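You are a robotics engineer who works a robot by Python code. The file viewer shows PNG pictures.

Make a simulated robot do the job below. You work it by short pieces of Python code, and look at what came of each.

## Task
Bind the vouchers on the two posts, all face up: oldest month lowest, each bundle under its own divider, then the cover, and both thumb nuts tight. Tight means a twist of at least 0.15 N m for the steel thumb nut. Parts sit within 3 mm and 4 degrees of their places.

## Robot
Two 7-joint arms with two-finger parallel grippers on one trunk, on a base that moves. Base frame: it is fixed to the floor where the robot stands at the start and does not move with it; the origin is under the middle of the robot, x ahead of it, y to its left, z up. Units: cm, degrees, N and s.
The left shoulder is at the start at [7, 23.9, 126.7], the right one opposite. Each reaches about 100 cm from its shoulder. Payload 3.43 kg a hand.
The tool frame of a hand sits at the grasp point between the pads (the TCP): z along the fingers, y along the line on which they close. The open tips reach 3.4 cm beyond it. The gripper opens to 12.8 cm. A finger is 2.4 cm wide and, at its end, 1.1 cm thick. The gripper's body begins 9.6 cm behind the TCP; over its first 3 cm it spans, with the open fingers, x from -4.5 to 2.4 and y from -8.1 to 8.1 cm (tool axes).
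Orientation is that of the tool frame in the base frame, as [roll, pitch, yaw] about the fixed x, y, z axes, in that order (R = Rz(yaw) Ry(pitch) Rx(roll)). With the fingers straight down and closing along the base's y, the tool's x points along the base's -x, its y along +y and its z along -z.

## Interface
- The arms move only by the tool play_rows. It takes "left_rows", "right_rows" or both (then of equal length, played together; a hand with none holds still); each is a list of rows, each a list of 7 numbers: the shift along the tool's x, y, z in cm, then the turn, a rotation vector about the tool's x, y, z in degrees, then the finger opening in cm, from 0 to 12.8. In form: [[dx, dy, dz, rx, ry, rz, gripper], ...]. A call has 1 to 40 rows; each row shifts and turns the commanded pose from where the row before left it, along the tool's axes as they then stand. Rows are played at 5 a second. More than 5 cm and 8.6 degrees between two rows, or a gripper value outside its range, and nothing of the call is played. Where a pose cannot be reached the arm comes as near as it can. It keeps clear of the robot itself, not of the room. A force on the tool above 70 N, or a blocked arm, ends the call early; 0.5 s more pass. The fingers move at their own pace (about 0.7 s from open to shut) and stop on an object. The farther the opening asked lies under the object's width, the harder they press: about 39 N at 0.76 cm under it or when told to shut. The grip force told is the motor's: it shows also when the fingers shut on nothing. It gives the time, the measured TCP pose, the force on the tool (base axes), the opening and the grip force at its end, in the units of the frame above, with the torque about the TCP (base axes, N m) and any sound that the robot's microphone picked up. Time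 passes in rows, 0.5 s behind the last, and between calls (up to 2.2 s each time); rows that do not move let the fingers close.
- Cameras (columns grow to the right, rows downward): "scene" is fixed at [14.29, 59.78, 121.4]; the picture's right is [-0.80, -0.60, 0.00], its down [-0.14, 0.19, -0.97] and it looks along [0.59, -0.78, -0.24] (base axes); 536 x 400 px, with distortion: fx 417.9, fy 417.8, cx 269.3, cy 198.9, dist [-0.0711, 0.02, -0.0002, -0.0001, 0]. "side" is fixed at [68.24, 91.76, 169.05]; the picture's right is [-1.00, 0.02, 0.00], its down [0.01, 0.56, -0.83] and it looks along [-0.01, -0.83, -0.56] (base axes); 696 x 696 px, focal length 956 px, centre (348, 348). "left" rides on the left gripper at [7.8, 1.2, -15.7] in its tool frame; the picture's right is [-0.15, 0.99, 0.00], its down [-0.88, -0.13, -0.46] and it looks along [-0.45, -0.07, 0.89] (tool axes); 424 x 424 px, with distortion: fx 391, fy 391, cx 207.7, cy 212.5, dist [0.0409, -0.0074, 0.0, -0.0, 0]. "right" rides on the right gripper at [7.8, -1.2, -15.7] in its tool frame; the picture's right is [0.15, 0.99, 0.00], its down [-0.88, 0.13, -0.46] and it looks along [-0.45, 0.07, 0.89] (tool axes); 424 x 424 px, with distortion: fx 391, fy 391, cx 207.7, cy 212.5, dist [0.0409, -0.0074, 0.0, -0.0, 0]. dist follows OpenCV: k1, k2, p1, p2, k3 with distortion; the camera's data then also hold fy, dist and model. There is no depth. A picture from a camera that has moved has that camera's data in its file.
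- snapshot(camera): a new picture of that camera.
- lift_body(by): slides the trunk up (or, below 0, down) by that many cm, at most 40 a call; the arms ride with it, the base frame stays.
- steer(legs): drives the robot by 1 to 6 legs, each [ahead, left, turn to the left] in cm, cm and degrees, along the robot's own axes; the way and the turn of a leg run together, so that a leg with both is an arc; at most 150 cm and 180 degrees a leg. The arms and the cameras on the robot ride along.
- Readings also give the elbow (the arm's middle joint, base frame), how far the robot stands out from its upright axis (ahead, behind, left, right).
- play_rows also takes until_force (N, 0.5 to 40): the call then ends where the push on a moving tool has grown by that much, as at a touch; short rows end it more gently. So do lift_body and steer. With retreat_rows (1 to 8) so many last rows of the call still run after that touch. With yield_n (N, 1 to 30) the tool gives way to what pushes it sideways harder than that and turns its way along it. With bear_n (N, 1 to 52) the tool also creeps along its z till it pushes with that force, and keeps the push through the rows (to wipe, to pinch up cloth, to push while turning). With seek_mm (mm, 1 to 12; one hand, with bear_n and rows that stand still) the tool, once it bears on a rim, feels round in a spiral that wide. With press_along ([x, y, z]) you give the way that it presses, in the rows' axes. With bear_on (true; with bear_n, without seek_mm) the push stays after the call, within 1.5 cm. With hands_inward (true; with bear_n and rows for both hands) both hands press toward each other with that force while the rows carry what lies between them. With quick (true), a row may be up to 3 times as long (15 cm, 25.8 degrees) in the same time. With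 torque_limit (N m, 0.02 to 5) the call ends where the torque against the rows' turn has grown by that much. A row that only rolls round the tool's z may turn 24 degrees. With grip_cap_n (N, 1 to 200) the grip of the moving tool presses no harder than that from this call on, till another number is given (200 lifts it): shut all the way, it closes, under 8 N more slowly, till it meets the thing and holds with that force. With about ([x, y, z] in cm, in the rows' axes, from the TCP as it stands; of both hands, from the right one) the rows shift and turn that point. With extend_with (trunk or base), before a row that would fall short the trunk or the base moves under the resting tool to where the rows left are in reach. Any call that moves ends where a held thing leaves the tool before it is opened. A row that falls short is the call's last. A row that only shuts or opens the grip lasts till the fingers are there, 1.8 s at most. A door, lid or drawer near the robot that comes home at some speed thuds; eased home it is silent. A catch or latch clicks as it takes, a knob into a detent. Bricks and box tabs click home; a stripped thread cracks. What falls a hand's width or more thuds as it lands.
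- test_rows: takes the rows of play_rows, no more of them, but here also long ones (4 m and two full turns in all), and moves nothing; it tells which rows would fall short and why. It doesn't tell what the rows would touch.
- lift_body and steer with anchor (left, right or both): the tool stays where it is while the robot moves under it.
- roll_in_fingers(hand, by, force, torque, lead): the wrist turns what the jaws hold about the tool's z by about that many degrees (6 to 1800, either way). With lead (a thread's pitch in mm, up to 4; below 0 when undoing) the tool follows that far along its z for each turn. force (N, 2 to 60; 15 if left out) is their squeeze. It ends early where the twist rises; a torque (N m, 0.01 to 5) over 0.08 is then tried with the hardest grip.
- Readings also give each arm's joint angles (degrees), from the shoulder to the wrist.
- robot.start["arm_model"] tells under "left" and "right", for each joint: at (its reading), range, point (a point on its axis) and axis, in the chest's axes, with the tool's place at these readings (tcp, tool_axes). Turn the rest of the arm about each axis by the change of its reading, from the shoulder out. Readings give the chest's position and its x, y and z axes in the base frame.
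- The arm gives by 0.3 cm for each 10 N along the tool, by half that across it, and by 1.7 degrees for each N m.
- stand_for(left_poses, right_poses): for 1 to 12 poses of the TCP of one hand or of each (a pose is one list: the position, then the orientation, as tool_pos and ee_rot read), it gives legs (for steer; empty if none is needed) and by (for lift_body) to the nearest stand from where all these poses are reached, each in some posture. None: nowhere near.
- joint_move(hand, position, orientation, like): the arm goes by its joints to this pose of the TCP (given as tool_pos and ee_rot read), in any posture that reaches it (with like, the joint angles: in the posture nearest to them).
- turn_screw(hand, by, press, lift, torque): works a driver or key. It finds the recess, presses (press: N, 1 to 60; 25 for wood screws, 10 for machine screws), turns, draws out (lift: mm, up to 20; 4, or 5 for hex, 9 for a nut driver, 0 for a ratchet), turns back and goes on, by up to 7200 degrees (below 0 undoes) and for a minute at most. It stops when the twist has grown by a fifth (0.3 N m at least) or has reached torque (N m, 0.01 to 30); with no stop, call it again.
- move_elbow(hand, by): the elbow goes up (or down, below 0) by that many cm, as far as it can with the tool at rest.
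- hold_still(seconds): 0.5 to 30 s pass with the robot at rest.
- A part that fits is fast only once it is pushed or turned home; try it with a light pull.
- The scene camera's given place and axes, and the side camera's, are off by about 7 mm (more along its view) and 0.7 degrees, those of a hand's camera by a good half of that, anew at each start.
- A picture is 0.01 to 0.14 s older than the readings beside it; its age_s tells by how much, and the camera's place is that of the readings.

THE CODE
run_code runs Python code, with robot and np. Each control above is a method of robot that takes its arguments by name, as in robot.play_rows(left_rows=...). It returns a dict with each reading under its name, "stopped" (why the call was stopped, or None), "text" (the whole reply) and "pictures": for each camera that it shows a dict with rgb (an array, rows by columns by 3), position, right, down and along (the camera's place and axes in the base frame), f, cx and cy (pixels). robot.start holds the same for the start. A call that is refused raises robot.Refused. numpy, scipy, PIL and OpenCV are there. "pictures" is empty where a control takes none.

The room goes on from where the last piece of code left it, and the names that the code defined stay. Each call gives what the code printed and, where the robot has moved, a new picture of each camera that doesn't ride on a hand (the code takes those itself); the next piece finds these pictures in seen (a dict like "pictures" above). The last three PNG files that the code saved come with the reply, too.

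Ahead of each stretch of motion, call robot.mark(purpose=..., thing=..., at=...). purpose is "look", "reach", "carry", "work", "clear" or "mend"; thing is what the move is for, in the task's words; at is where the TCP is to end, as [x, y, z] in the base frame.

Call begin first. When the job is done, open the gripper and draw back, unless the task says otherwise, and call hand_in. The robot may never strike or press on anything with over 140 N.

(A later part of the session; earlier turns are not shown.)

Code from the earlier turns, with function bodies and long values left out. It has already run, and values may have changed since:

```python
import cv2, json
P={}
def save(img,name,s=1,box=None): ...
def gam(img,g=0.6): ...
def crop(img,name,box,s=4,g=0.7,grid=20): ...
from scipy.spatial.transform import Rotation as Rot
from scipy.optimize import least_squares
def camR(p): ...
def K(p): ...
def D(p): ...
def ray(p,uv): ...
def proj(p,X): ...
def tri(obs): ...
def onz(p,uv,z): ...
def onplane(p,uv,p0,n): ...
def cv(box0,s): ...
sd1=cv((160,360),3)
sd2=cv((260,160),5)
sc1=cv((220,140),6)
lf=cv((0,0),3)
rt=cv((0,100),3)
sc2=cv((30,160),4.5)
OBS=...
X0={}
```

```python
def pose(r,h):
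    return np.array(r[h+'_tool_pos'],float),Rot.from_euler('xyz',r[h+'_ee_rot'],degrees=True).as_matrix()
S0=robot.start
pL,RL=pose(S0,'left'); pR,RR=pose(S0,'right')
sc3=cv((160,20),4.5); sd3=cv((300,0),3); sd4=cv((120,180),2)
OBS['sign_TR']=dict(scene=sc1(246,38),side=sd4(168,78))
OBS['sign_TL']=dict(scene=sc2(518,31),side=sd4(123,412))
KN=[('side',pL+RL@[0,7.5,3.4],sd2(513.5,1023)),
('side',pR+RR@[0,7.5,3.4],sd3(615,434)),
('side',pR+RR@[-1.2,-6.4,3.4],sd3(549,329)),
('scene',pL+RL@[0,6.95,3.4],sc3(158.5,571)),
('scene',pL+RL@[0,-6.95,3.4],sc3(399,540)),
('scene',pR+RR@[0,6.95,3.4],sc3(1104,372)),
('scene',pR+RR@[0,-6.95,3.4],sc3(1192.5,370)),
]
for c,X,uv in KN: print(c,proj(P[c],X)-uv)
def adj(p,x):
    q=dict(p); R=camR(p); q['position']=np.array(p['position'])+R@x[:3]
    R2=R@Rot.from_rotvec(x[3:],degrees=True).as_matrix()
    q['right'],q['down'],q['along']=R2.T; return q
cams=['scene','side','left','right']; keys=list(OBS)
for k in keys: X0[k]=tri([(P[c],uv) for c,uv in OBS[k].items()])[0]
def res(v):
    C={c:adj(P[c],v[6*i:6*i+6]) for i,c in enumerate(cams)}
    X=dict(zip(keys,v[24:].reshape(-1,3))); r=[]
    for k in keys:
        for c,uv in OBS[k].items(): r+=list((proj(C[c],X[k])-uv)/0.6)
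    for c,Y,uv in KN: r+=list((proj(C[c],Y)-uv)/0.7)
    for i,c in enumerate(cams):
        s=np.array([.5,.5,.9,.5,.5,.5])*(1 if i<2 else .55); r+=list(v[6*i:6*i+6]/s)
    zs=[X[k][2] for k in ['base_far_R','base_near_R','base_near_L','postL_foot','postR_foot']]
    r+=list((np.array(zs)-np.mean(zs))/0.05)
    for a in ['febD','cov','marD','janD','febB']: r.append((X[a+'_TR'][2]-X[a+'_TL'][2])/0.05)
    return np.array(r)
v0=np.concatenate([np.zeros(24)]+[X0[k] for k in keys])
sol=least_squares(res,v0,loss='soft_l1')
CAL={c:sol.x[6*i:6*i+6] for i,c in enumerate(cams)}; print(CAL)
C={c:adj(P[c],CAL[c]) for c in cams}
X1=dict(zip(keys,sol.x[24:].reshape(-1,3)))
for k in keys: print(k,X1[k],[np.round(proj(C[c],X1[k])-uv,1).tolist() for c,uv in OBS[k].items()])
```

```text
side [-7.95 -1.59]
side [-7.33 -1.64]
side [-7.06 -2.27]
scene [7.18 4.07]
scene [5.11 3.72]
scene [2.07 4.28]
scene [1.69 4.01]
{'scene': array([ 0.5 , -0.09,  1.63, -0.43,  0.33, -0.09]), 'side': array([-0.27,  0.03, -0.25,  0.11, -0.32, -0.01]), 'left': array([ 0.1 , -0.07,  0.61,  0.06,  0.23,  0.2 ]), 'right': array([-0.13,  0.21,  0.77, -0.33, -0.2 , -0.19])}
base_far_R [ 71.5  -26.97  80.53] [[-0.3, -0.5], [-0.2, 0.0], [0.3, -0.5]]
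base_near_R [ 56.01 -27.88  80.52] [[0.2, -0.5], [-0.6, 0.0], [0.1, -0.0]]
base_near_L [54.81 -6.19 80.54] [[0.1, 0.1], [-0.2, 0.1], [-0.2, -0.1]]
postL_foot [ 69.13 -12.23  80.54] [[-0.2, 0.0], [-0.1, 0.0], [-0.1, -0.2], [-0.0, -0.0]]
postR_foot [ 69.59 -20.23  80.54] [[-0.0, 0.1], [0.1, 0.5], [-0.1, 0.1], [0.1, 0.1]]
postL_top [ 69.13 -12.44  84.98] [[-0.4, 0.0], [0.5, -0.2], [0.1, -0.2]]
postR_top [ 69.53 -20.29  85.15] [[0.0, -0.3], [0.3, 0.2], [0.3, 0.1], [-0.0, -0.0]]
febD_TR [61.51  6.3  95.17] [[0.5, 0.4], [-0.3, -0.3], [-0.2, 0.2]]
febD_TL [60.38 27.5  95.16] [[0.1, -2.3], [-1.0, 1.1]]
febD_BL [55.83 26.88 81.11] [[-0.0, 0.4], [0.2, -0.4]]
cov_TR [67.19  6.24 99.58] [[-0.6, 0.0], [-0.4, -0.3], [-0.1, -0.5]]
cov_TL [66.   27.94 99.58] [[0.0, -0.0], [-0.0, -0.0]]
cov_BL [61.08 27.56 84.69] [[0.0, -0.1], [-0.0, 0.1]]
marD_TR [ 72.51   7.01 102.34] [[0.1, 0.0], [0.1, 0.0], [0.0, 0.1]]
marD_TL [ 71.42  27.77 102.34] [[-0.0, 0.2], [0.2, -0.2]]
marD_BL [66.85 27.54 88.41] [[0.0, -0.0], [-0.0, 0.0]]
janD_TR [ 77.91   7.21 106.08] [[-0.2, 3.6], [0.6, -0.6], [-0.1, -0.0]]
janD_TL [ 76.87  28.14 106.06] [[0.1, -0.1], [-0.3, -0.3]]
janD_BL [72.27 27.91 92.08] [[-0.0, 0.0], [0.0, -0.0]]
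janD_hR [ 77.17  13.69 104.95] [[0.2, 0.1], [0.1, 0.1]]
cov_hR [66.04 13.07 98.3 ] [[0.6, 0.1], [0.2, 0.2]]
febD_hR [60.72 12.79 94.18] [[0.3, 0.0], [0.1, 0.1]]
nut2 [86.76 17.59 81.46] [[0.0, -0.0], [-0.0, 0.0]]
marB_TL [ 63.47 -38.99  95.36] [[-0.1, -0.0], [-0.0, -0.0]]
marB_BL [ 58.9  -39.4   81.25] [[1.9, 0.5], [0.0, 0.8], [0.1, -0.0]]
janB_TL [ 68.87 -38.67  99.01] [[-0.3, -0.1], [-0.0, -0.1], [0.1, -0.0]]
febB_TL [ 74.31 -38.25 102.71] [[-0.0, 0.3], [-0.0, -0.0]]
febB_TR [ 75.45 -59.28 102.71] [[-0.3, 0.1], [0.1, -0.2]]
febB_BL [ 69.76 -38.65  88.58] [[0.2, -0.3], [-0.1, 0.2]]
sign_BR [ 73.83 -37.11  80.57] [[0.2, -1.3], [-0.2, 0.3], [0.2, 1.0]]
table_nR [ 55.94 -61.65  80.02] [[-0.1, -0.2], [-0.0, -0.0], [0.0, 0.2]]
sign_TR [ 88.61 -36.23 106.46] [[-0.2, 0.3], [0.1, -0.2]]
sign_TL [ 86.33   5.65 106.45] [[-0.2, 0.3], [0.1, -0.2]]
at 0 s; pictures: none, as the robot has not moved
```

```python
YAW=3.1
RZ=Rot.from_euler('z',YAW,degrees=True).as_matrix(); O=np.array([69.35,-16.24,0])
def W(p): return O+RZ@np.array(p,float)
def Lc(p): return RZ.T@(np.array(p,float)-O)
for k in keys: print(k,Lc(X1[k]))
print('nut1',onz(C['left'],lf(613,233),81.4),Lc(onz(C['left'],lf(613,233),81.4)))
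for nm,c,uv,z in [('table far L','scene',sc2(35,742),80.1),('wood','scene',(27,366),75),('wood','scene',(27,366),85),('wood2','scene',(70,398),75),('rackL FL','scene',sc2(760,1030),80.4),('rackL FR','scene',sc2(1027,817),80.4),('rackL BL','scene',sc2(321,803),80.4),
 ('rackL FL','side',sd1(967,932),80.4),('rackL BL','side',sd1(348,967),80.4),('rackL FR','side',sd1(902,631),80.4),('table back','side',(150,690),80.1),('rackR FL','side',sd2(749,911),80.4),('rackR BL','side',sd2(236,931),80.4),('rackR FR','side',sd2(701,681),80.4),
 ('robot base','side',(645,633),30),('robot base','side',(645,633),20),('door floor','side',(600,563),0),('door floor','right',(122,110),0),('shelf leg','right',(390,90),0)]:
    X=onz(C[c],uv,z); print(nm,X,Lc(X))
AM=robot.start['arm_model']
def fk(h,q,chest=None):
    m=AM[h]; pts=np.array(m['point'],float); ax=np.array(m['axis'],float); ax/=np.linalg.norm(ax,axis=1)[:,None]
    R=np.eye(3); t=np.zeros(3); J=[];A=[]
    for i in range(7):
        p=R@pts[i]+t; a=R@ax[i]; J.append(p);A.append(a)
        Ri=Rot.from_rotvec(a*np.radians(q[i]-m['at'][i])).as_matrix()
        R=Ri@R; t=Ri@(t-p)+p
    tcp=R@np.array(m['tcp'])+t; Rt=R@np.array(m['tool_axes']).T
    J=np.array(J);A=np.array(A)
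    if chest is not None:
        c,Rc=chest; return c+Rc@tcp,Rc@Rt,c+J@Rc.T,A@Rc.T
    return tcp,Rt,J,A
def chest_of(r): return np.array(r['chest position'],float),np.array(r['chest axes'],float).T
CH=chest_of(S0)
for h in ['left','right']:
    o=fk(h,S0[h+'_joint angles'],CH); print(o[0],o[2])
print(fk('left',[0,0,0,2,0,0,0])[:3])
print(fk('right',[0,0,0,2,0,0,0])[:3])
```

```text
base_far_R [  1.56 -10.83  80.53]
base_near_R [-13.95 -10.9   80.52]
base_near_L [-13.98  10.82  80.54]
postL_foot [ 0.    4.02 80.54]
postR_foot [ 0.02 -3.99 80.54]
postL_top [-0.02  3.81 84.98]
postR_top [-0.04 -4.05 85.15]
febD_TR [-6.61 22.93 95.17]
febD_TL [-6.59 44.17 95.16]
febD_BL [-11.16  43.79  81.11]
cov_TR [-0.94 22.56 99.58]
cov_TL [-0.95 44.3  99.58]
cov_BL [-5.89 44.19 84.69]
marD_TR [  4.41  23.05 102.34]
marD_TL [  4.45  43.83 102.34]
marD_BL [-0.13 43.85 88.41]
janD_TR [  9.81  22.96 106.08]
janD_TL [  9.91  43.91 106.06]
janD_BL [ 5.3  43.93 92.08]
janD_hR [  9.43  29.46 104.95]
cov_hR [-1.72 29.45 98.3 ]
febD_hR [-7.05 29.46 94.18]
nut2 [19.22 32.84 81.46]
marB_TL [ -7.1  -22.4   95.36]
marB_BL [-11.69 -22.56  81.25]
janB_TL [ -1.69 -22.37  99.01]
febB_TL [  3.77 -22.25 102.71]
febB_TR [  3.76 -43.3  102.71]
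febB_BL [ -0.8  -22.4   88.58]
sign_BR [  3.35 -21.08  80.57]
table_nR [-15.84 -44.62  80.02]
sign_TR [ 18.15 -21.   106.46]
sign_TL [ 18.14  20.94 106.45]
nut1 [65.53  3.14 81.4 ] [-2.77 19.55 81.4 ]
table far L [89.29 29.96 80.1 ] [22.41 45.06 80.1 ]
wood [85.94 34.11 75.  ] [19.29 49.38 75.  ]
wood [70.52 39.34 85.  ] [ 4.17 55.43 85.  ]
wood2 [72.3  33.48 75.  ] [ 5.64 49.49 75.  ]
rackL FL [53.03 23.85 80.4 ] [-14.13  40.92  80.4 ]
rackL FR [53.7   9.31 80.4 ] [-14.25  26.36  80.4 ]
rackL BL [75.63 25.26 80.4 ] [ 8.51 41.1  80.4 ]
rackL FL [53.18 24.   80.4 ] [-13.97  41.06  80.4 ]
rackL BL [75.98 25.22 80.4 ] [ 8.87 41.04 80.4 ]
rackL FR [53.97  9.15 80.4 ] [-13.99  26.18  80.4 ]
table back [89.66 25.86 80.1 ] [22.55 40.94 80.1 ]
rackR FL [ 56.96 -42.1   80.4 ] [-13.77 -25.15  80.4 ]
rackR BL [ 74.2  -41.16  80.4 ] [  3.5  -25.14  80.4 ]
rackR FR [ 57.73 -57.24  80.4 ] [-13.82 -40.31  80.4 ]
robot base [ 13.98 -22.21  30.  ] [-55.61  -2.97  30.  ]
robot base [ 10.06 -30.41  20.  ] [-59.97 -10.95  20.  ]
door floor [  7.35 -67.57   0.  ] [-64.69 -47.9    0.  ]
door floor [ 74.27 -65.16   0.  ] [  2.26 -49.12   0.  ]
shelf leg [54.3  24.41  0.  ] [-12.83  41.4    0.  ]
[ 65.99   3.18 116.29] [[  7.05  16.28 126.71]
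 [  7.05  23.89 126.71]
 [ 19.41  27.09 128.15]
 [ 48.99  31.43 132.21]
 [ 56.4   23.37 134.82]
 [ 65.92   3.19 139.89]
 [ 65.94   3.19 134.39]]
[ 45.63 -38.82 123.26] [[  7.05 -16.38 126.7 ]
 [  7.05 -23.99 126.7 ]
 [  9.18 -33.94 134.56]
 [ 17.33 -56.34 153.05]
 [ 27.69 -52.01 152.32]
 [ 45.58 -38.82 146.86]
 [ 45.59 -38.82 141.36]]
(array([   8.89,   23.98, -100.13]), array([[-1.  , -0.  ,  0.04],
       [-0.  ,  1.  , -0.  ],
       [-0.04, -0.  , -1.  ]]), array([[  6.51,  16.5 ,   0.04],
       [  6.51,  24.11,   0.03],
       [  6.56,  24.09, -12.82],
       [  9.94,  24.06, -42.8 ],
       [  7.09,  24.04, -53.68],
       [  7.97,  24.01, -76.55],
       [  8.19,  24.  , -82.05]]))
(array([   8.89,  -23.9 , -100.08]), array([[-1.  ,  0.  ,  0.04],
       [-0.  ,  1.  , -0.  ],
       [-0.04, -0.  , -1.  ]]), array([[  6.51, -16.16,   0.08],
       [  6.51, -23.77,   0.09],
       [  6.56, -23.79, -12.77],
       [  9.94, -23.82, -42.74],
       [  7.09, -23.84, -53.63],
       [  7.98, -23.88, -76.5 ],
       [  8.19, -23.88, -82.  ]]))
at 0 s; pictures: none, as the robot has not moved
```

```python
crop(P['side']['rgb'],'a.png',(440,400,696,696),3.5,g=0.45)
crop(P['right']['rgb'],'b.png',(0,0,424,160),3,g=0.45)
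crop(P['scene']['rgb'],'c.png',(0,0,536,400),2.2,g=0.5,grid=40)
for z in [10,20,30,40]:
    print(z,onz(C['side'],(645,633),z),onz(C['side'],(607,695),z),onz(C['side'],(695,631),z))
for uv in [(0,0),(212,0),(423,0),(423,80),(350,3)]: print(uv,onz(C['right'],uv,0),onz(C['right'],uv,30),onz(C['right'],uv,75))
```

```text
10 [  6.14 -38.62  10.  ] [ 17.51 -23.84  10.  ] [ -4.33 -38.99  10.  ]
20 [ 10.06 -30.41  20.  ] [ 20.72 -16.57  20.  ] [  0.24 -30.76  20.  ]
30 [ 13.98 -22.21  30.  ] [23.92 -9.29 30.  ] [  4.82 -22.53  30.  ]
40 [ 17.9 -14.   40. ] [27.13 -2.01 40.  ] [  9.4 -14.3  40. ]
(0, 0) [  46.74 -103.27    0.  ] [ 45.06 -89.48  30.  ] [ 42.55 -68.81  75.  ]
(212, 0) [ 36.65 -39.22   0.  ] [ 37.16 -39.36  30.  ] [ 37.94 -39.56  75.  ]
(423, 0) [27.69 24.47  0.  ] [30.16 10.5  30.  ] [ 33.85 -10.47  75.  ]
(423, 80) [49.73 33.96  0.  ] [47.4  17.93 30.  ] [43.91 -6.13 75.  ]
(350, 3) [31.42  2.87  0.  ] [33.07 -6.41 30.  ] [ 35.55 -20.33  75.  ]
at 0 s; pictures: a.png, b.png, c.png
```

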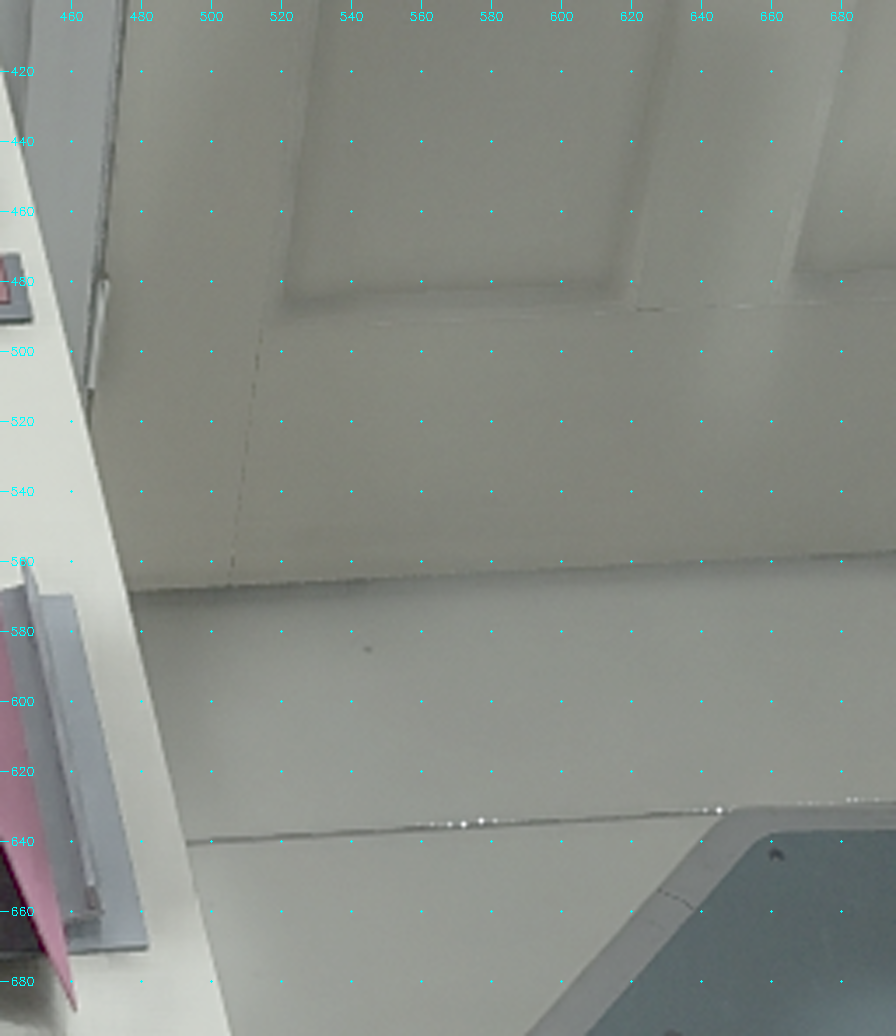

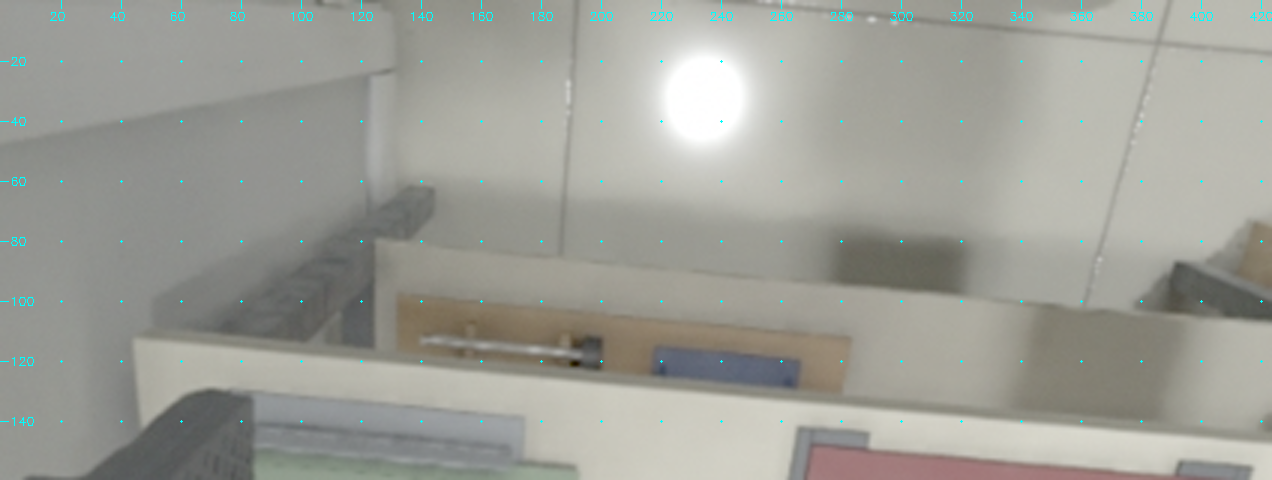

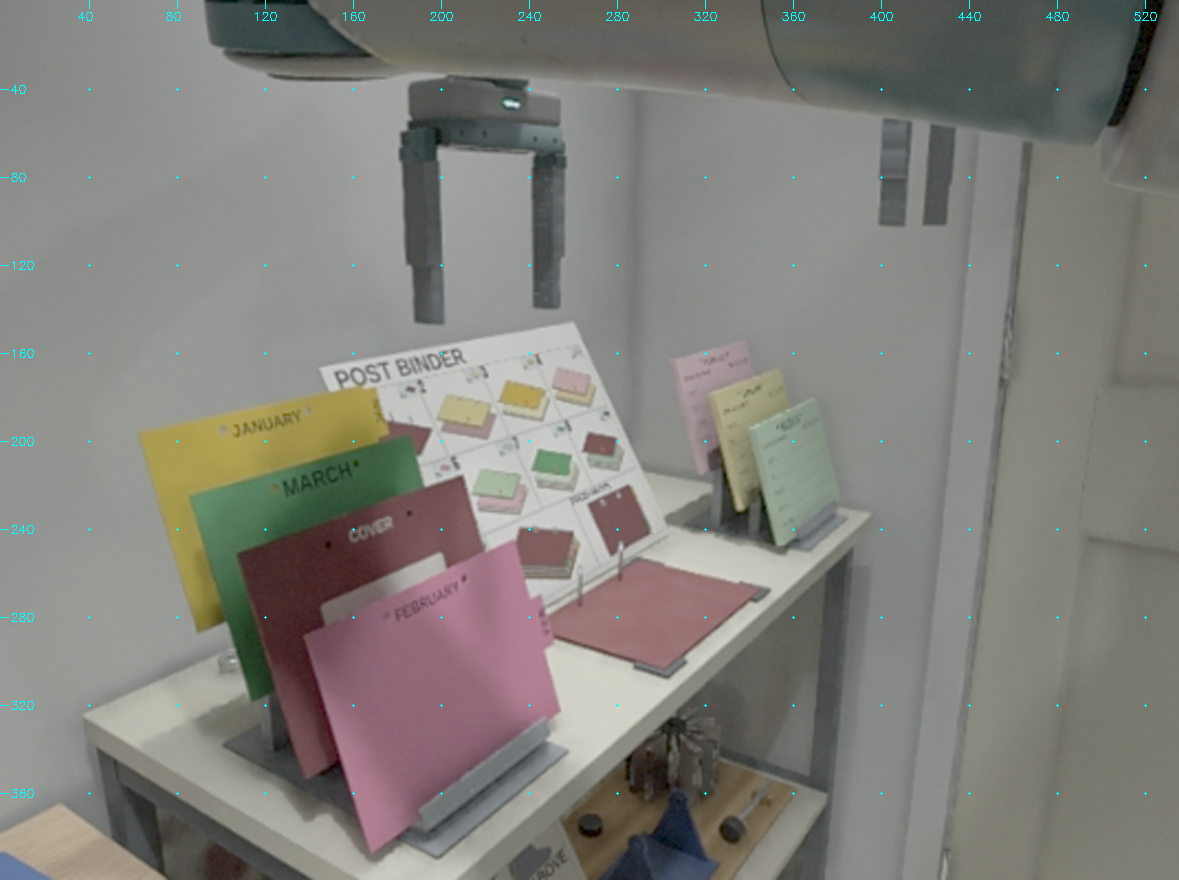

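```python
def sheetR(th):  # columns a (to the holed edge), b (left), n (face)
    return RZ@Rot.from_euler('y',-th,degrees=True).as_matrix()
def gripL(phi):
    c,s=np.cos(np.radians(phi)),np.sin(np.radians(phi))
    return np.array([[c,-s,0],[0,0,1],[-s,-c,0]]).T
def gripR(sg): # sg=+1: y=+n, camera left ; -1: camera right
    return np.array([[0,sg,0],[0,0,sg],[1,0,0]]).T
def chest_at(x,y,hd,dz=0):
    R=Rot.from_euler('z',hd,degrees=True).as_matrix()
    return np.array([x,y,dz])+R@CH[0],R@CH[1]
def ik(h,p,R,q0,chest,it=60,pull=0.0):
    q=np.array(q0,float); rg=np.array(AM[h]['range'])
    for _ in range(it):
        t,Rt,J,A=fk(h,q,chest)
        e=np.concatenate([p-t,20*Rot.from_matrix(R@Rt.T).as_rotvec()])
        Jm=np.vstack([np.cross(A,t-J).T,20*A.T])
        Ji=Jm.T@np.linalg.inv(Jm@Jm.T+1.0*np.eye(6))
        dq=np.degrees(Ji@e)
        if pull:
            x=(q-rg.mean(1))/((rg[:,1]-rg[:,0])/2)
            dq+=(np.eye(7)-Ji@Jm)@(-pull*x**3)
        m=np.abs(dq).max()
        q=np.clip(q+dq*min(1,20/max(m,1e-9)),rg[:,0],rg[:,1])
        if m<0.02: break
    t,Rt,J,A=fk(h,q,chest)
    err=np.linalg.norm(np.concatenate([p-t,20*Rot.from_matrix(R@Rt.T).as_rotvec()]))
    return q,err,J
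Rr=sheetR(72)
# front-face top edge (u,z), centre v, thickness, width, hole inset
RACK={'janB':(-1.69,99.0,-32.85,0.85,21,1.2),'febB':(3.77,102.7,-32.8,0.85,21,1.2),'marB':(-7.1,95.36,-32.85,0.85,21,1.2),
'janD':(9.87,106.06,33.45,0.1,21,1.2),'marD':(4.43,102.34,33.45,0.1,21,1.2),'febD':(-6.6,95.1,33.45,0.1,21,1.2),'cov':(-1.0,99.58,33.45,0.2,21.8,1.6)}
def rack_origin(k):
    u,z,v,t,w,ins=RACK[k]; return W([u,v,z])+Rr@[-ins,0,-t/2]
def keyposes(phi,th,Bz,Bu=-17,Bv=0):
    g=np.array([-0.3,9.5,0]); out={}
    for k in RACK: out[k]=(rack_origin(k)+Rr@g,Rr@gripL(phi))
    Rh=sheetR(th); oh=W([Bu,Bv,Bz])+Rh@[13.6,0,0]
    out['hand']=(oh+Rh@g,Rh@gripL(phi))
    out['obs']=(W([0,3,95]),sheetR(80)@gripL(65))
    return out
def uniq(h,p,R,ch,n=25):
    rng=np.random.default_rng(0); rg=np.array(AM[h]['range']); S=[]
    for i in range(n):
        q,e,J=ik(h,p,R,rng.uniform(rg[:,0],rg[:,1])*0.7,ch,it=120,pull=30)
        if e<0.3 and all(np.abs(q-s[0]).max()>15 for s in S): S.append((q,J))
    return S
ch=chest_at(10,7,-22,-5)
for k,(p,R) in keyposes(35,35,97).items():
    for q,J in uniq('left',p,R,ch,12): print(k,q.round(0),Lc(J[3]).round(0),Lc(J[5]).round(0))
for sg in [1,-1]:
  for k,(p,R) in {'place':(W([-13.6,0,82.5]),sheetR(-4)@gripR(sg)),'back':(W([-20,0,82.5]),sheetR(-4)@gripR(sg)),'hand':(W([-17,0,97]),sheetR(35)@gripR(sg))}.items():
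    for q,J in uniq('right',p,R,ch,12): print(sg,k,q.round(0),Lc(J[3]).round(0),Lc(J[5]).round(0))
```

```text
janB [ 75.   7. -81.  69. -84.  37.  -6.] [ -3.  29. 111.] [  2.  -4. 110.]
janB [ 105.   -5. -142.   70. -128.  -21.   86.] [ -6.  22. 130.] [  2.  -4. 110.]
febB [ 78.   6. -78.  59. -74.  43. -17.] [ -3.  28. 113.] [  8.  -4. 114.]
febB [ 106.   -6. -145.   59. -138.  -31.  100.] [ -6.  22. 131.] [  8.  -4. 114.]
marB [ 70.   7. -82.  77. -97.  34.   6.] [ -4.  30. 108.] [ -3.  -4. 107.]
marB [ 101.   -3. -135.   77. -115.  -11.   66.] [ -5.  23. 127.] [ -3.  -4. 107.]
janD [ 49.  80. -48.  93. -42.  72. -54.] [-16.  79. 117.] [ 14.  62. 117.]
janD [-38. 110.  13.  93.  -9.  59. -82.] [-14.  76. 132.] [ 14.  62. 118.]
janD [ 116.   13.  127.   93. -106. -105.   35.] [ -2.  40. 138.] [ 14.  62. 118.]
marD [ 29.  86. -37. 103. -39.  62. -59.] [-19.  82. 118.] [  8.  62. 114.]
marD [ 115.   14.  129.  103. -108. -100.   25.] [ -2.  40. 137.] [  8.  62. 114.]
febD [-27.  64.  23. 119. -62.  69. -46.] [-30.  83. 104.] [ -3.  62. 107.]
febD [ 20.  96. -53. 119. -28.  41. -79.] [-22.  83. 124.] [ -3.  62. 107.]
febD [ 110.   17.  134.  119. -107.  -91.    5.] [ -0.  42. 133.] [ -3.  62. 107.]
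cov [-18.  74.  14. 112. -53.  66. -49.] [-24.  83. 111.] [  3.  62. 111.]
cov [ 21.  93. -42. 112. -32.  51. -68.] [-21.  83. 123.] [  3.  62. 111.]
cov [ 114.   15.  131.  112. -108.  -96.   15.] [ -1.  41. 136.] [  3.  62. 111.]
hand [  38.   30.  -23.  109.  103.  -78. -162.] [-10.  53.  94.] [  5.  29. 112.]
hand [ 58.  48. -60. 109. -55.  50.   4.] [ -4.  61. 107.] [  5.  29. 112.]
hand [ 117.   37. -147.  109. -143.  -40.  104.] [ -1.  53. 135.] [  5.  29. 112.]
obs [ 81.  31. -86.  98. -88.  65.   1.] [  1.  47. 116.] [  4.  13. 116.]
1 place [ -17.   -1.  -14.  119. -147.   21. -127.] [-70.   7.  80.] [-37.  -0.  84.]
1 place [-15.   6. -20. 119.  14. -18.  76.] [-71.   2.  80.] [-37.  -0.  84.]
1 place [  39.   38. -100.  119.  -57.  -66. -169.] [-52. -29.  93.] [-37.  -0.  84.]
1 back [ -25.    4.  -14.  125. -142.   18. -130.] [-77.   6.  82.] [-44.  -0.  84.]
1 back [-24.   9. -18. 125.  20. -15.  71.] [-77.   3.  82.] [-44.  -0.  84.]
1 hand [  0.  26. -47. 117.  56.  37.  41.] [-67. -15.  82.] [-36.  -0.  83.]
1 hand [   1.   27.  -49.  117. -122.  -39. -140.] [-66. -15.  83.] [-36.  -0.  83.]
1 hand [-18. -12.  -5. 117. 127. -35. -39.] [-67.  15.  81.] [-36.  -0.  83.]
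-1 place [ -7.  21. -37. 119. 142.  23. 140.] [-69.  -9.  81.] [-37.   0.  84.]
-1 place [ -19.   -9.   -7.  119. -133.   28.   33.] [-68.  13.  81.] [-37.  -0.  84.]
-1 place [  2.  29. -51. 119. -52. -34. -19.] [-66. -17.  83.] [-37.  -0.  84.]
-1 back [-17.  23. -33. 125. 138.  19. 141.] [-76.  -8.  82.] [-44.   0.  84.]
-1 back [ -27.   -5.   -7.  125. -126.   26.   29.] [-75.  12.  82.] [-44.  -0.  84.]
-1 back [ -4.  35. -53. 125. -61. -35. -12.] [-72. -18.  85.] [-44.  -0.  84.]
-1 hand [-14.   6. -21. 117.  -7.  23. -81.] [-70.   2.  79.] [-36.  -0.  83.]
-1 hand [  15.   35.  -68.  117. -108.  -54.   30.] [-61. -23.  86.] [-36.   0.  83.]
at 0 s; pictures: none, as the robot has not moved
```

```python
from scipy.spatial.transform import Slerp
def box(c,R,half): return (np.array(c,float),R,np.array(half,float))
def tbox(u0,u1,v0,v1,z0,z1): return box(W([(u0+u1)/2,(v0+v1)/2,(z0+z1)/2]),RZ,[(u1-u0)/2,(v1-v0)/2,(z1-z0)/2])
INRACK=set(RACK); SUPH=[11.0]
def env(skip=()):
    E={'table':tbox(-15.9,22.5,-45,45,77,80.2),'wallB':tbox(24,40,-100,150,0,250),'wallR':tbox(-200,40,-60,-47.5,0,250),'wood':tbox(-22,22,48,130,0,78),
       'posts':tbox(-.25,.25,-4.25,4.25,80,85.1),'board':tbox(-13.95,1.6,-10.9,10.9,80,80.55)}
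    E['sign']=box(W([11.0,0,93.4]),sheetR(60.25),[15,21,0.3])
    for k in RACK:
        o=rack_origin(k); u,z,v,t,w,ins=RACK[k]; H=14.8+2*(ins-1.2)
        if k in INRACK: E[k]=box(o+Rr@[ins-H/2,0,0],Rr,[H/2,w/2,t/2])
        E[k+'_sup']=box(o+Rr@[ins-H+SUPH[0]/2,0,-t/2-0.2],Rr,[SUPH[0]/2,7,0.2])
        E[k+'_lip']=box(o+Rr@[ins-H+0.6,0,t/2+0.6],Rr,[1.0,7,0.15])
    return {k:b for k,b in E.items() if k not in skip}
def sdf(b,X):
    d=np.abs((X-b[0])@b[1])-b[2]
    return np.linalg.norm(np.maximum(d,0),axis=1)+np.minimum(d.max(1),0)
def grid(x,y,z): return np.array(np.meshgrid(x,y,z)).reshape(3,-1).T
def handpts(g):
    ls=np.linspace
    f=np.vstack([grid([-1.2,0,1.2],[s*g/2,s*(g/2+1.1)],ls(-0.9,3.4,5)) for s in(1,-1)]+[grid([-1.2,0,1.2],[s*g/2,s*(g/2+1.7)],ls(-9.6,-0.9,8)) for s in(1,-1)])
    b=np.vstack([grid([-2.4,0,2.4],ls(-7.3,7.3,11),[-9.6,-12,-15]),grid([-4.5],ls(-4,4,5),[-11,-16])])
    return {'fing':(f,0),'body':(b,0),'flange':(grid([0],[0],[-17,-20]),3.5),'cam':(np.array([[7.8,0,-16.5],[5,0,-17]]),2.8)}
def robotpts(h,q,g,ch):
    t,R,J,A=fk(h,q,ch); out={k:(t+X@R.T,r) for k,(X,r) in handpts(g).items()}
    out['wrist']=(J[5:6],4.8); out['fore']=(np.linspace(J[4],J[5],7)[:-1],4.6); out['elbow']=(J[3:4],7.5); out['upper']=(np.linspace(J[1],J[3],8),6)
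    return out
def sheetpts(o,R,t=0.85): return o+grid(np.linspace(-14,1.6,9),np.linspace(-11.5,10.9,12),[-t/2,t/2])@R.T
def clear(tr,q0,ch,skip=(),held=None,top=5):
    E=env(skip); worst={}; q={h:np.array(q0[h],float) for h in q0}; n=len(next(iter(tr.values()))); Q={h:[] for h in tr}
    for i in range(n):
        pts={}
        for h in q:
            g=3
            if h in tr:
                p,R,g=tr[h][i]; q[h],e,J=ik(h,p,R,q[h],ch,it=8,pull=0.5); Q[h].append(np.r_[q[h],e])
            pts[h]=robotpts(h,q[h],g,ch)
            if held and held[0]==h and h in tr: pts[h]['sheet']=(sheetpts(p+R@held[1],R@held[2],held[3]),0)
            if h in tr:
              for a,(X,r) in pts[h].items():
                for k,b in E.items():
                    d=sdf(b,X).min()-r
                    if d<worst.get((h,a,k),(99,))[0]: worst[(h,a,k)]=(round(d,1),i)
        if len(pts)==2:
            for a,(X,r) in pts['left'].items():
                for b,(Y,s) in pts['right'].items():
                    d=np.linalg.norm(X[:,None]-Y[None],axis=2).min()-r-s
                    if d<worst.get(('LR',a,b),(99,))[0]: worst[('LR',a,b)]=(round(d,1),i)
    print('rows',n,[(k,float(v[0]),v[1]) for k,v in sorted(worst.items(),key=lambda x:x[1][0])[:top]])
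    for h in Q:
        A=np.array(Q[h]); print(h,'end',A[-1,:7].round(0),'min',A[:,:7].min(0).round(0),'max',A[:,:7].max(0).round(0),'err',A[:,7].max().round(2))
    return q
def plan(start,way,step=3.5,rot=7.0,smooth=2):
    """way: list of dicts hand->(p,R,g), optional 'step','n'; returns per-hand pose lists"""
    hs=[h for h in('left','right') if any(h in w for w in way)]
    cur={h:start[h] for h in hs}; T={h:[cur[h]] for h in hs}
    for w in way:
        nx={h:w.get(h,cur[h]) for h in hs}
        n=max([w.get('n',1)]+[int(np.ceil(max(np.linalg.norm(nx[h][0]-cur[h][0])/w.get('step',step),np.degrees(Rot.from_matrix(cur[h][1].T@nx[h][1]).magnitude())/w.get('rot',rot))-1e-6)) for h in hs])
        for h in hs:
            sl=Slerp([0,1],Rot.from_matrix([cur[h][1],nx[h][1]]))
            for s in np.arange(1,n+1)/n: T[h].append((cur[h][0]*(1-s)+nx[h][0]*s,sl(s).as_matrix(),cur[h][2]*(1-s)+nx[h][2]*s))
        cur=nx
    out={}
    for h in hs:
        L=T[h]
        for _ in range(smooth):
            L=[L[0]]+[((a[0]+b[0])/2,Rot.from_matrix([a[1],b[1]]).mean().as_matrix(),(a[2]+b[2])/2) for a,b in zip(L[:-1],L[1:])]+[L[-1]]
        out[h]=L[1:]
    return out
def torows(s,L):
    rows=[]; p,R=s[0],s[1]
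    for p2,R2,g in L:
        rows.append([float(round(x,4)) for x in np.r_[R.T@(p2-p),Rot.from_matrix(R.T@R2).as_rotvec(degrees=True),np.clip(g,0,12.8)]]); p,R=p2,R2
    return rows
# right arm re-posture by joints, after the step
for st in [(10,7,-22,0),(9,8,-20,0)]:
  ch=chest_at(*st); E=env()
  for sg,seed in [(-1,[20,35,-75,115,-90,-55,20]),(-1,[20,35,-75,115,90,55,-160]),(1,[20,35,-75,115,90,55,20]),(1,[20,35,-75,115,-90,-55,-160])]:
    Rh=sheetR(35); p=W([-17,-8,97])-7*Rh[:,0]
    q1,e,J=ik('right',p,Rh@gripR(sg),seed,ch); q0=np.array(S0['right_joint angles'])
    t0=fk('right',q0,ch)[0]; w=(99,); dev=0; zs=[]
    for s in np.linspace(0,1,30):
        q=q0+(q1-q0)*s; t=fk('right',q,ch)[0]; zs.append(t[2])
        d=(p-t0)/np.linalg.norm(p-t0); dev=max(dev,np.linalg.norm(t-t0-d*np.clip((t-t0)@d,0,np.linalg.norm(p-t0))))
        for a,(X,r) in robotpts('right',q,12.8,ch).items():
            for k,b in E.items():
                dd=sdf(b,X).min()-r
                if dd<w[0]: w=(round(dd,1),a,k,round(s,2))
    print(st,sg,q1.round(0),w,'dev',round(dev,1),'zmin',round(min(zs),1),p[2].round(1))
```

```text
(10, 7, -22, 0) -1 [  16.   44.  -77.  105. -116.  -71.   48.] (np.float64(-2.0), 'body', 'wallR', np.float64(0.45)) dev 24.9 zmin 90.4 93.0
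(10, 7, -22, 0) -1 [  16.   44.  -77.  105.   64.   71. -132.] (np.float64(-0.5), 'wrist', 'wallR', np.float64(0.38)) dev 9.3 zmin 93.0 93.0
(10, 7, -22, 0) 1 [ 16.  44. -77. 105.  64.  71.  48.] (np.float64(-0.5), 'wrist', 'wallR', np.float64(0.38)) dev 9.3 zmin 93.0 93.0
(10, 7, -22, 0) 1 [  16.   44.  -77.  105. -116.  -71. -132.] (np.float64(-1.6), 'body', 'wallR', np.float64(0.38)) dev 24.9 zmin 90.4 93.0
(9, 8, -20, 0) -1 [  16.   46.  -76.  105. -116.  -72.   49.] (np.float64(-0.5), 'body', 'wallR', np.float64(0.45)) dev 24.3 zmin 91.0 93.0
(9, 8, -20, 0) -1 [  16.   46.  -76.  105.   64.   72. -131.] (np.float64(0.9), 'wrist', 'wallR', np.float64(0.38)) dev 9.2 zmin 93.0 93.0
(9, 8, -20, 0) 1 [ 16.  46. -76. 105.  64.  72.  49.] (np.float64(0.9), 'wrist', 'wallR', np.float64(0.38)) dev 9.3 zmin 93.0 93.0
(9, 8, -20, 0) 1 [  16.   46.  -76.  105. -116.  -72. -131.] (np.float64(-0.1), 'body', 'wallR', np.float64(0.38)) dev 24.3 zmin 91.0 93.0
at 0 s; pictures: none, as the robot has not moved
```

```python
robot.mark(purpose='reach',thing='January bundle',at=[73.6,-12,116])
r=robot.steer(legs=[[8.9,12.0,-22]])
print(r['text'])
LAST=r
```

```text
time_s: 2.4
left_tool_pos: [73.78, -11.45, 116.07]
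left_ee_rot: [179.9, -0.2, 158.3]
left_ft_force: [-1.3, -0.3, 0.0]
left_torque: [-0.01, -0.03, 0.0]
left_finger_gap: 12.8
left_gripper_force: 0.0
left_joint angles: [96.7, 14.4, -80.0, 78.0, -86.1, 102.7, -115.3]
left_elbow: [68.11, 21.35, 132.22]
right_tool_pos: [39.39, -42.87, 122.85]
right_ee_rot: [179.8, -0.1, 158.4]
right_ft_force: [0.4, 0.4, -1.0]
right_torque: [0.04, -0.04, 0.02]
right_finger_gap: 12.79
right_gripper_force: 0.1
right_joint angles: [-15.2, 129.3, 22.9, 117.5, -54.4, 76.1, -143.6]
right_elbow: [6.37, -48.42, 152.84]
trunk travel left (down, up): [-74.7, 19.3]
robot x, y, heading: [11.38, 10.21, -21.8]
stands out: [71.6, 29.9, 39.0, 65.4]
chest position: [11.25, 9.78, 126.55]
chest axes: [[0.9295, -0.3689, -0.0035], [0.3689, 0.9295, 0.0016], [0.0026, -0.0027, 1.0]]
at 2 s; pictures: scene, side
```

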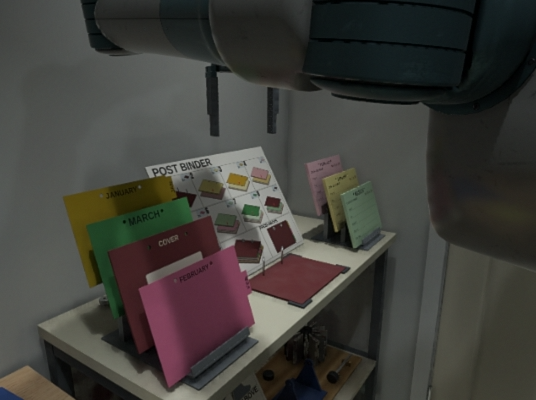

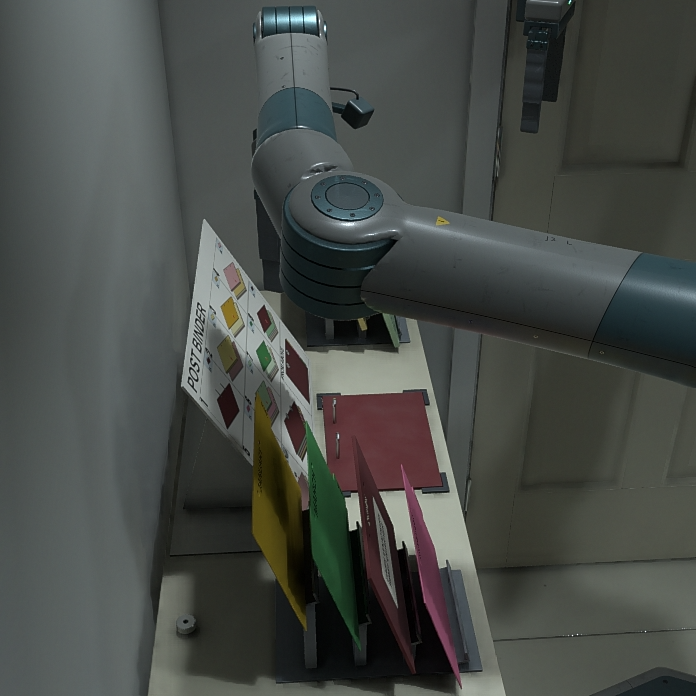

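```python
PICS={'s0_'+c:P[c] for c in P}
def snap(c,name=None):
    r=robot.snapshot(camera=c); p=r['pictures'][c]
    if name: PICS[name]=p
    return p
r=robot.snapshot(camera='left'); print(r.keys())
pl=snap('left','s1_left'); pr=snap('right','s1_right')
crop(pl['rgb'],'a.png',(0,0,424,340),3); crop(pr['rgb'],'b.png',(0,0,424,340),3)
G={'left':12.8,'right':12.8}
def state(r=None):
    r=r or LAST
    return {h:pose(r,h)+(G[h],) for h in G}
def qnow(): return {h:LAST[h+'_joint angles'] for h in G}
PHI=35; GL=np.array([-0.3,9.5,0])
def pickL(k,back=0,g=3.0,phi=PHI,up=0,dn=0):
    R=Rr@gripL(phi); return (rack_origin(k)+Rr@(GL+[up,0,dn])-back*R[:,2],R,g)
def recvR(back=0,g=3.0,th=35,B=(-17,0,97)):
    R=sheetR(th)@gripR(1); return (W(B)-back*R[:,2],R,g)
s=state()
tr=plan(s,[{'left':pickL('janB',9,4.5),'right':recvR(7)}])
clear(tr,qnow(),chest_of(LAST))
print(robot.test_rows(left_rows=torows(s['left'],tr['left']),right_rows=torows(s['right'],tr['right']))['text'])
```

```text
dict_keys(['stopped', 'text', 'taken', 'pictures'])
rows 22 [(('left', 'fing', 'febB'), 2.9, 21), (('left', 'fing', 'janB'), 4.4, 21), (('right', 'elbow', 'wallR'), 4.5, 7), (('right', 'upper', 'wallR'), 6.0, 7), (('left', 'fing', 'febB_sup'), 6.6, 21)]
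left end [ 75.  13. -83.  77. -84.  36.  -4.] min [  75.   10.  -83.   62.  -85.   36. -115.] max [ 97.  14. -77.  77. -70. 102.  -4.] err 0.0
right end [  -8.   32.  -46.  108. -139.  -52. -121.] min [ -22.   32.  -46.  108. -139.  -52. -143.] max [  -8.  128.   23.  144.  -55.   75. -110.] err 1.58
right hand would fall short: row 10, 11, 12 (row 10: joint 4 at its end (1 is at the shoulder); short by 0.6 cm and 2.0 degrees; another posture of the arm reaches the last pose; with extend_with the robot looks for a place from which the rows are in reach)
at 2 s; pictures: scene, side, a.png, b.png
```

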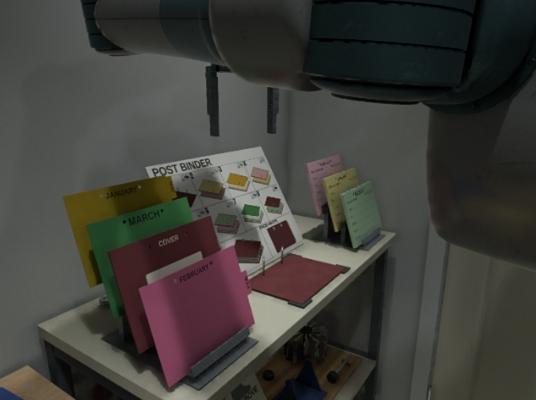

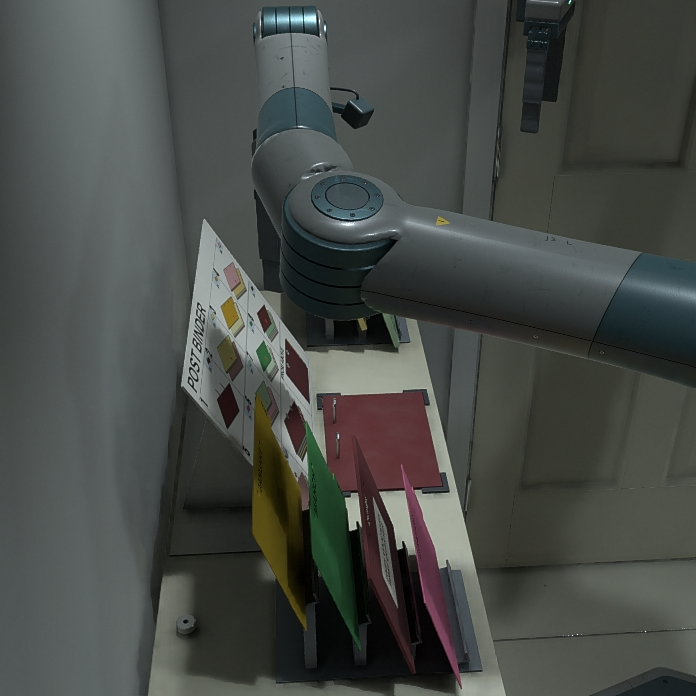

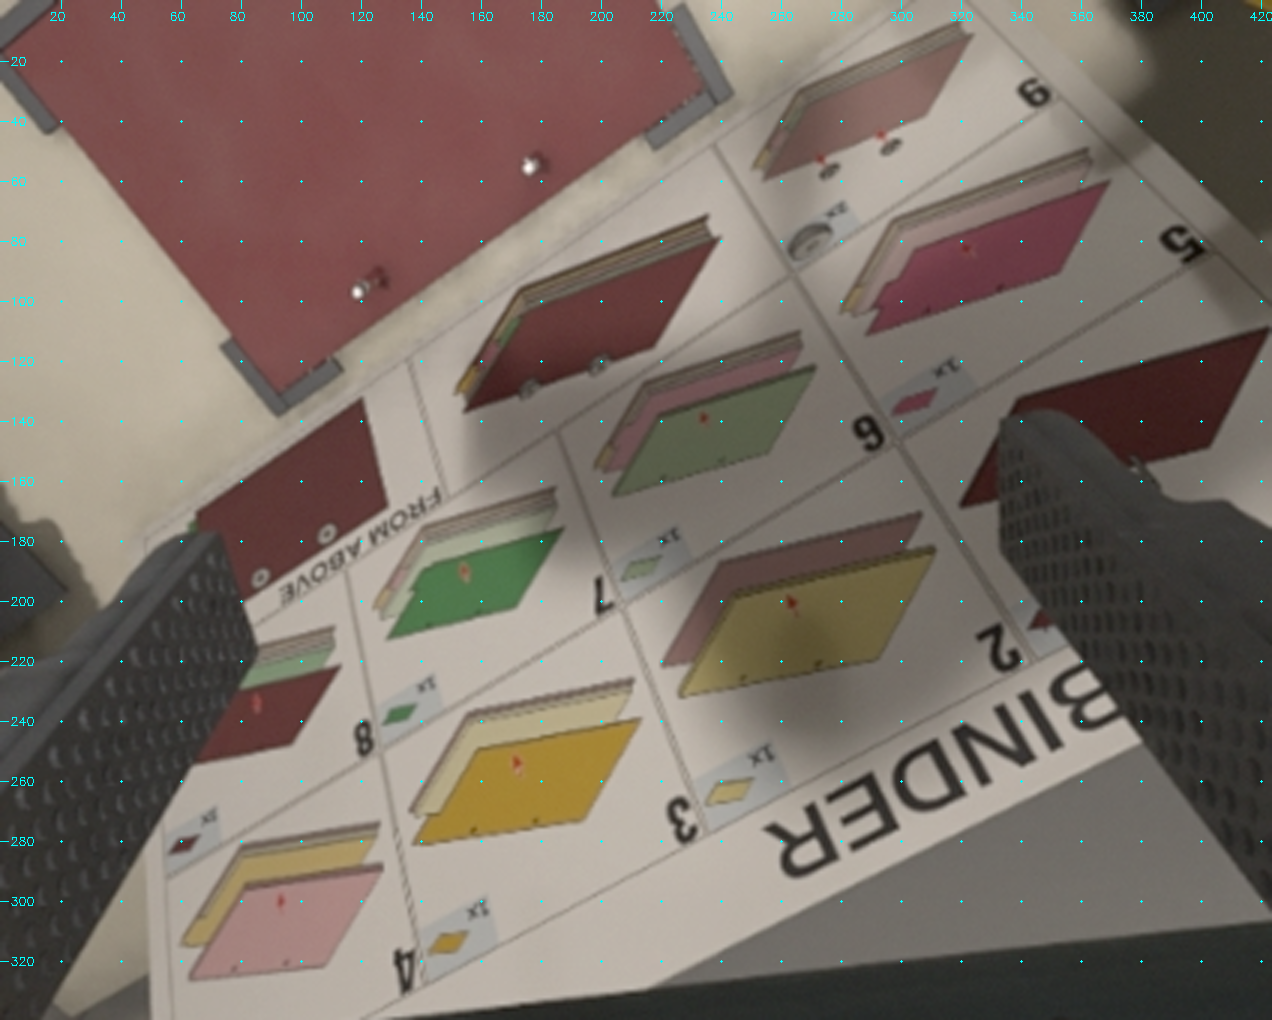

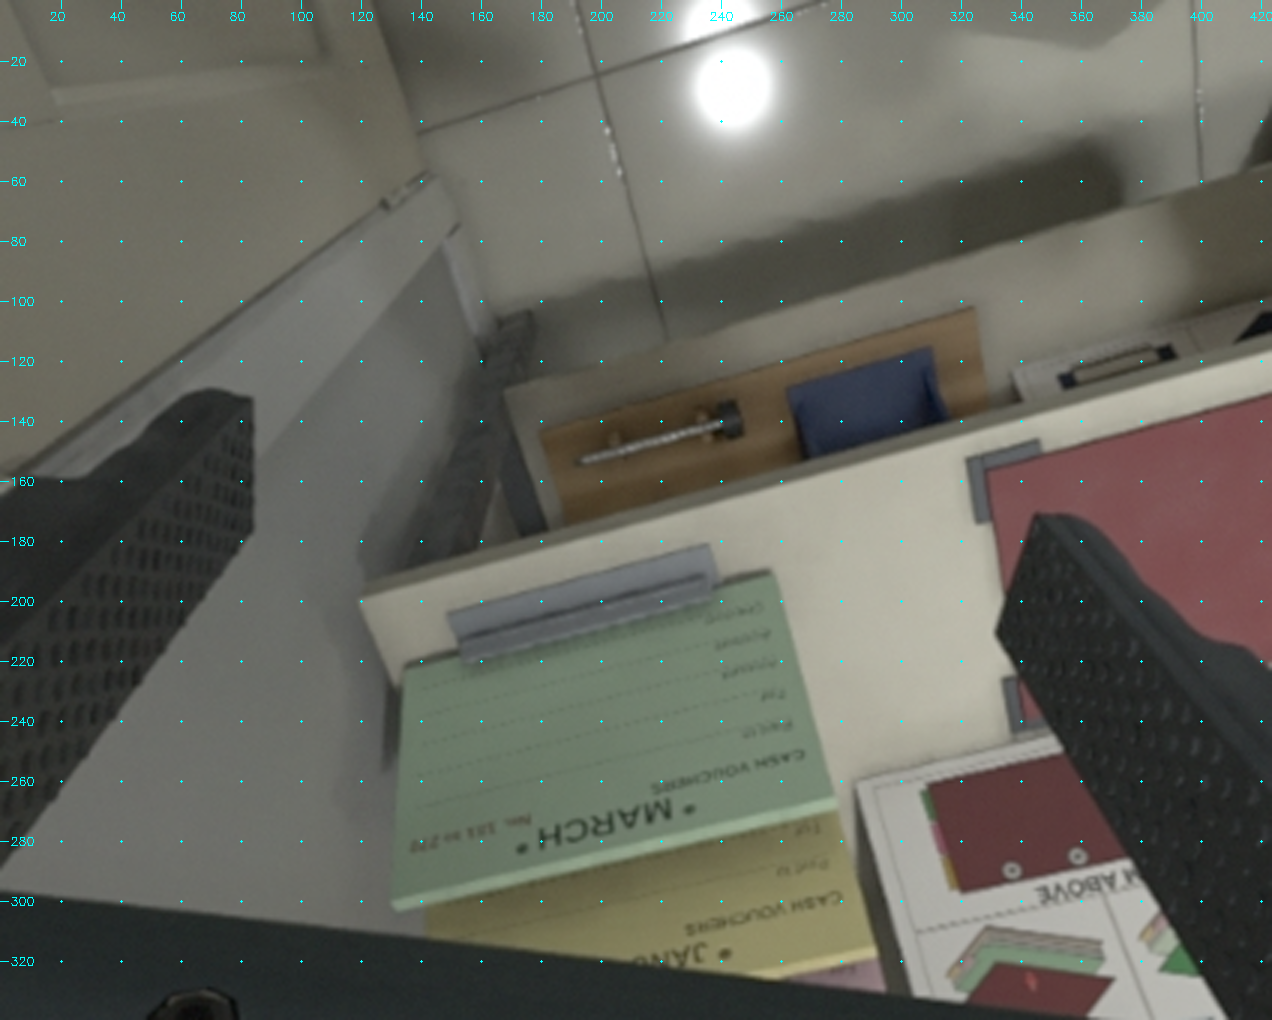

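```python
ch=chest_of(LAST); E=env()
for B in [(-17,0,97),(-17,-4,97)]:
 for seed in [[16,44,-77,105,64,71,48],[0,26,-47,110,50,45,45]]:
    p,R,g=recvR(7,B=B)
    q1,e,J=ik('right',p,R,seed,ch); q0=np.array(LAST['right_joint angles'])
    w={}
    for s_ in np.linspace(0,1,40):
        q=q0+(q1-q0)*s_
        for a,(X,r_) in robotpts('right',q,12.8,ch).items():
            for k,b in E.items():
                dd=sdf(b,X).min()-r_
                if dd<w.get((a,k),(99,))[0]: w[(a,k)]=(round(float(dd),1),round(float(s_),2))
    print(B,q1.round(0),Lc(J[3]),sorted(w.items(),key=lambda x:x[1])[:5])
    st={'right':(p,R,3)}
    tr=plan(st,[{'right':recvR(0,B=B)},{'right':(W([-13.6,0,88]),sheetR(-3)@gripR(1),0.8)},{'right':(W([-13.6,0,82.6]),sheetR(-3)@gripR(1),0.8)},{'right':(W([-19,0,82.9]),sheetR(-3)@gripR(1),1.5)}])
    clear(tr,{'right':q1},ch)
pl2=adj(pl,CAL['left']); print(proj(pl2,[X1['postL_top'],X1['postR_top'],X1['base_far_R']]),lf(529,166),lf(358,292),lf(285,393))
pr2=adj(pr,CAL['right']); print(proj(pr2,[X1['marB_TL'],X1['janB_TL'],X1['base_near_R']]),lf(837,798),lf(877,947),lf(985,470))
```

```text
(-17, 0, 97) [ 13.  41. -78. 108.  63.  71.  42.] [-63.57 -22.15  93.25] [(('wrist', 'wallR'), (3.4, 0.36)), (('fore', 'wallR'), (3.7, 0.36)), (('elbow', 'wallR'), (4.6, 0.41)), (('upper', 'wallR'), (6.1, 0.41)), (('fing', 'table'), (6.3, 1.0))]
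rows 14 [(('right', 'fing', 'board'), 0.3, 11), (('right', 'fing', 'table'), 0.7, 13), (('right', 'body', 'table'), 6.9, 3), (('right', 'body', 'board'), 8.4, 3), (('right', 'fing', 'posts'), 9.9, 9)]
right end [  8.  43. -69. 117. 105.  45.  12.] min [  8.  39. -77. 108.  63.  43.   4.] max [ 17.  43. -68. 119. 116.  70.  41.] err 0.0
(-17, 0, 97) [ -5.  34. -51. 108.  46.  55.  55.] [-70.76 -14.7   89.66] [(('wrist', 'wallR'), (3.7, 0.36)), (('fore', 'wallR'), (4.0, 0.36)), (('elbow', 'wallR'), (4.4, 0.33)), (('upper', 'wallR'), (5.9, 0.33)), (('fing', 'table'), (6.3, 1.0))]
rows 14 [(('right', 'fing', 'board'), 0.3, 11), (('right', 'fing', 'table'), 0.7, 13), (('right', 'body', 'table'), 6.9, 3), (('right', 'body', 'board'), 8.4, 3), (('right', 'fing', 'posts'), 9.9, 9)]
right end [-13.  30. -38. 117. 106.  20.  -0.] min [-13.  19. -51. 108.  47.   8. -13.] max [ -1.  34. -27. 119. 123.  53.  54.] err 0.0
(-17, -4, 97) [ 15.  45. -77. 107.  63.  72.  46.] [-64.17 -24.24  95.11] [(('wrist', 'wallR'), (3.1, 0.38)), (('fore', 'wallR'), (3.4, 0.38)), (('elbow', 'wallR'), (4.6, 0.41)), (('upper', 'wallR'), (6.1, 0.41)), (('fing', 'table'), (6.3, 1.0))]
rows 14 [(('right', 'fing', 'board'), 0.3, 11), (('right', 'fing', 'table'), 0.7, 13), (('right', 'body', 'table'), 6.9, 3), (('right', 'body', 'board'), 8.4, 3), (('right', 'fing', 'posts'), 9.9, 9)]
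right end [  8.  43. -70. 117. 105.  45.  13.] min [  8.  39. -77. 107.  64.  44.   5.] max [ 18.  44. -69. 119. 116.  71.  46.] err 0.0
(-17, -4, 97) [ -4.  38. -50. 107.  47.  56.  59.] [-70.96 -17.14  91.11] [(('wrist', 'wallR'), (3.4, 0.38)), (('fore', 'wallR'), (3.7, 0.38)), (('elbow', 'wallR'), (4.4, 0.36)), (('upper', 'wallR'), (5.9, 0.36)), (('fing', 'table'), (6.3, 1.0))]
rows 14 [(('right', 'fing', 'board'), 0.3, 11), (('right', 'fing', 'table'), 0.7, 13), (('right', 'body', 'table'), 6.9, 3), (('right', 'body', 'board'), 8.4, 3), (('right', 'fing', 'posts'), 9.9, 9)]
right end [-12.  31. -39. 117. 105.  21.   0.] min [-12.  22. -49. 107.  48.  11. -12.] max [  0.  37. -29. 119. 122.  55.  58.] err 0.0
[[174.52  54.88]
 [118.    95.72]
 [ 92.06 129.07]] (175.83333333333334, 54.833333333333336) (118.83333333333333, 96.83333333333333) (94.5, 130.5)
[[279.14 264.89]
 [292.44 314.58]
 [328.6  156.26]] (278.5, 265.5) (291.8333333333333, 315.1666666666667) (327.8333333333333, 156.16666666666666)
at 2 s; pictures: none, as the robot has not moved
```

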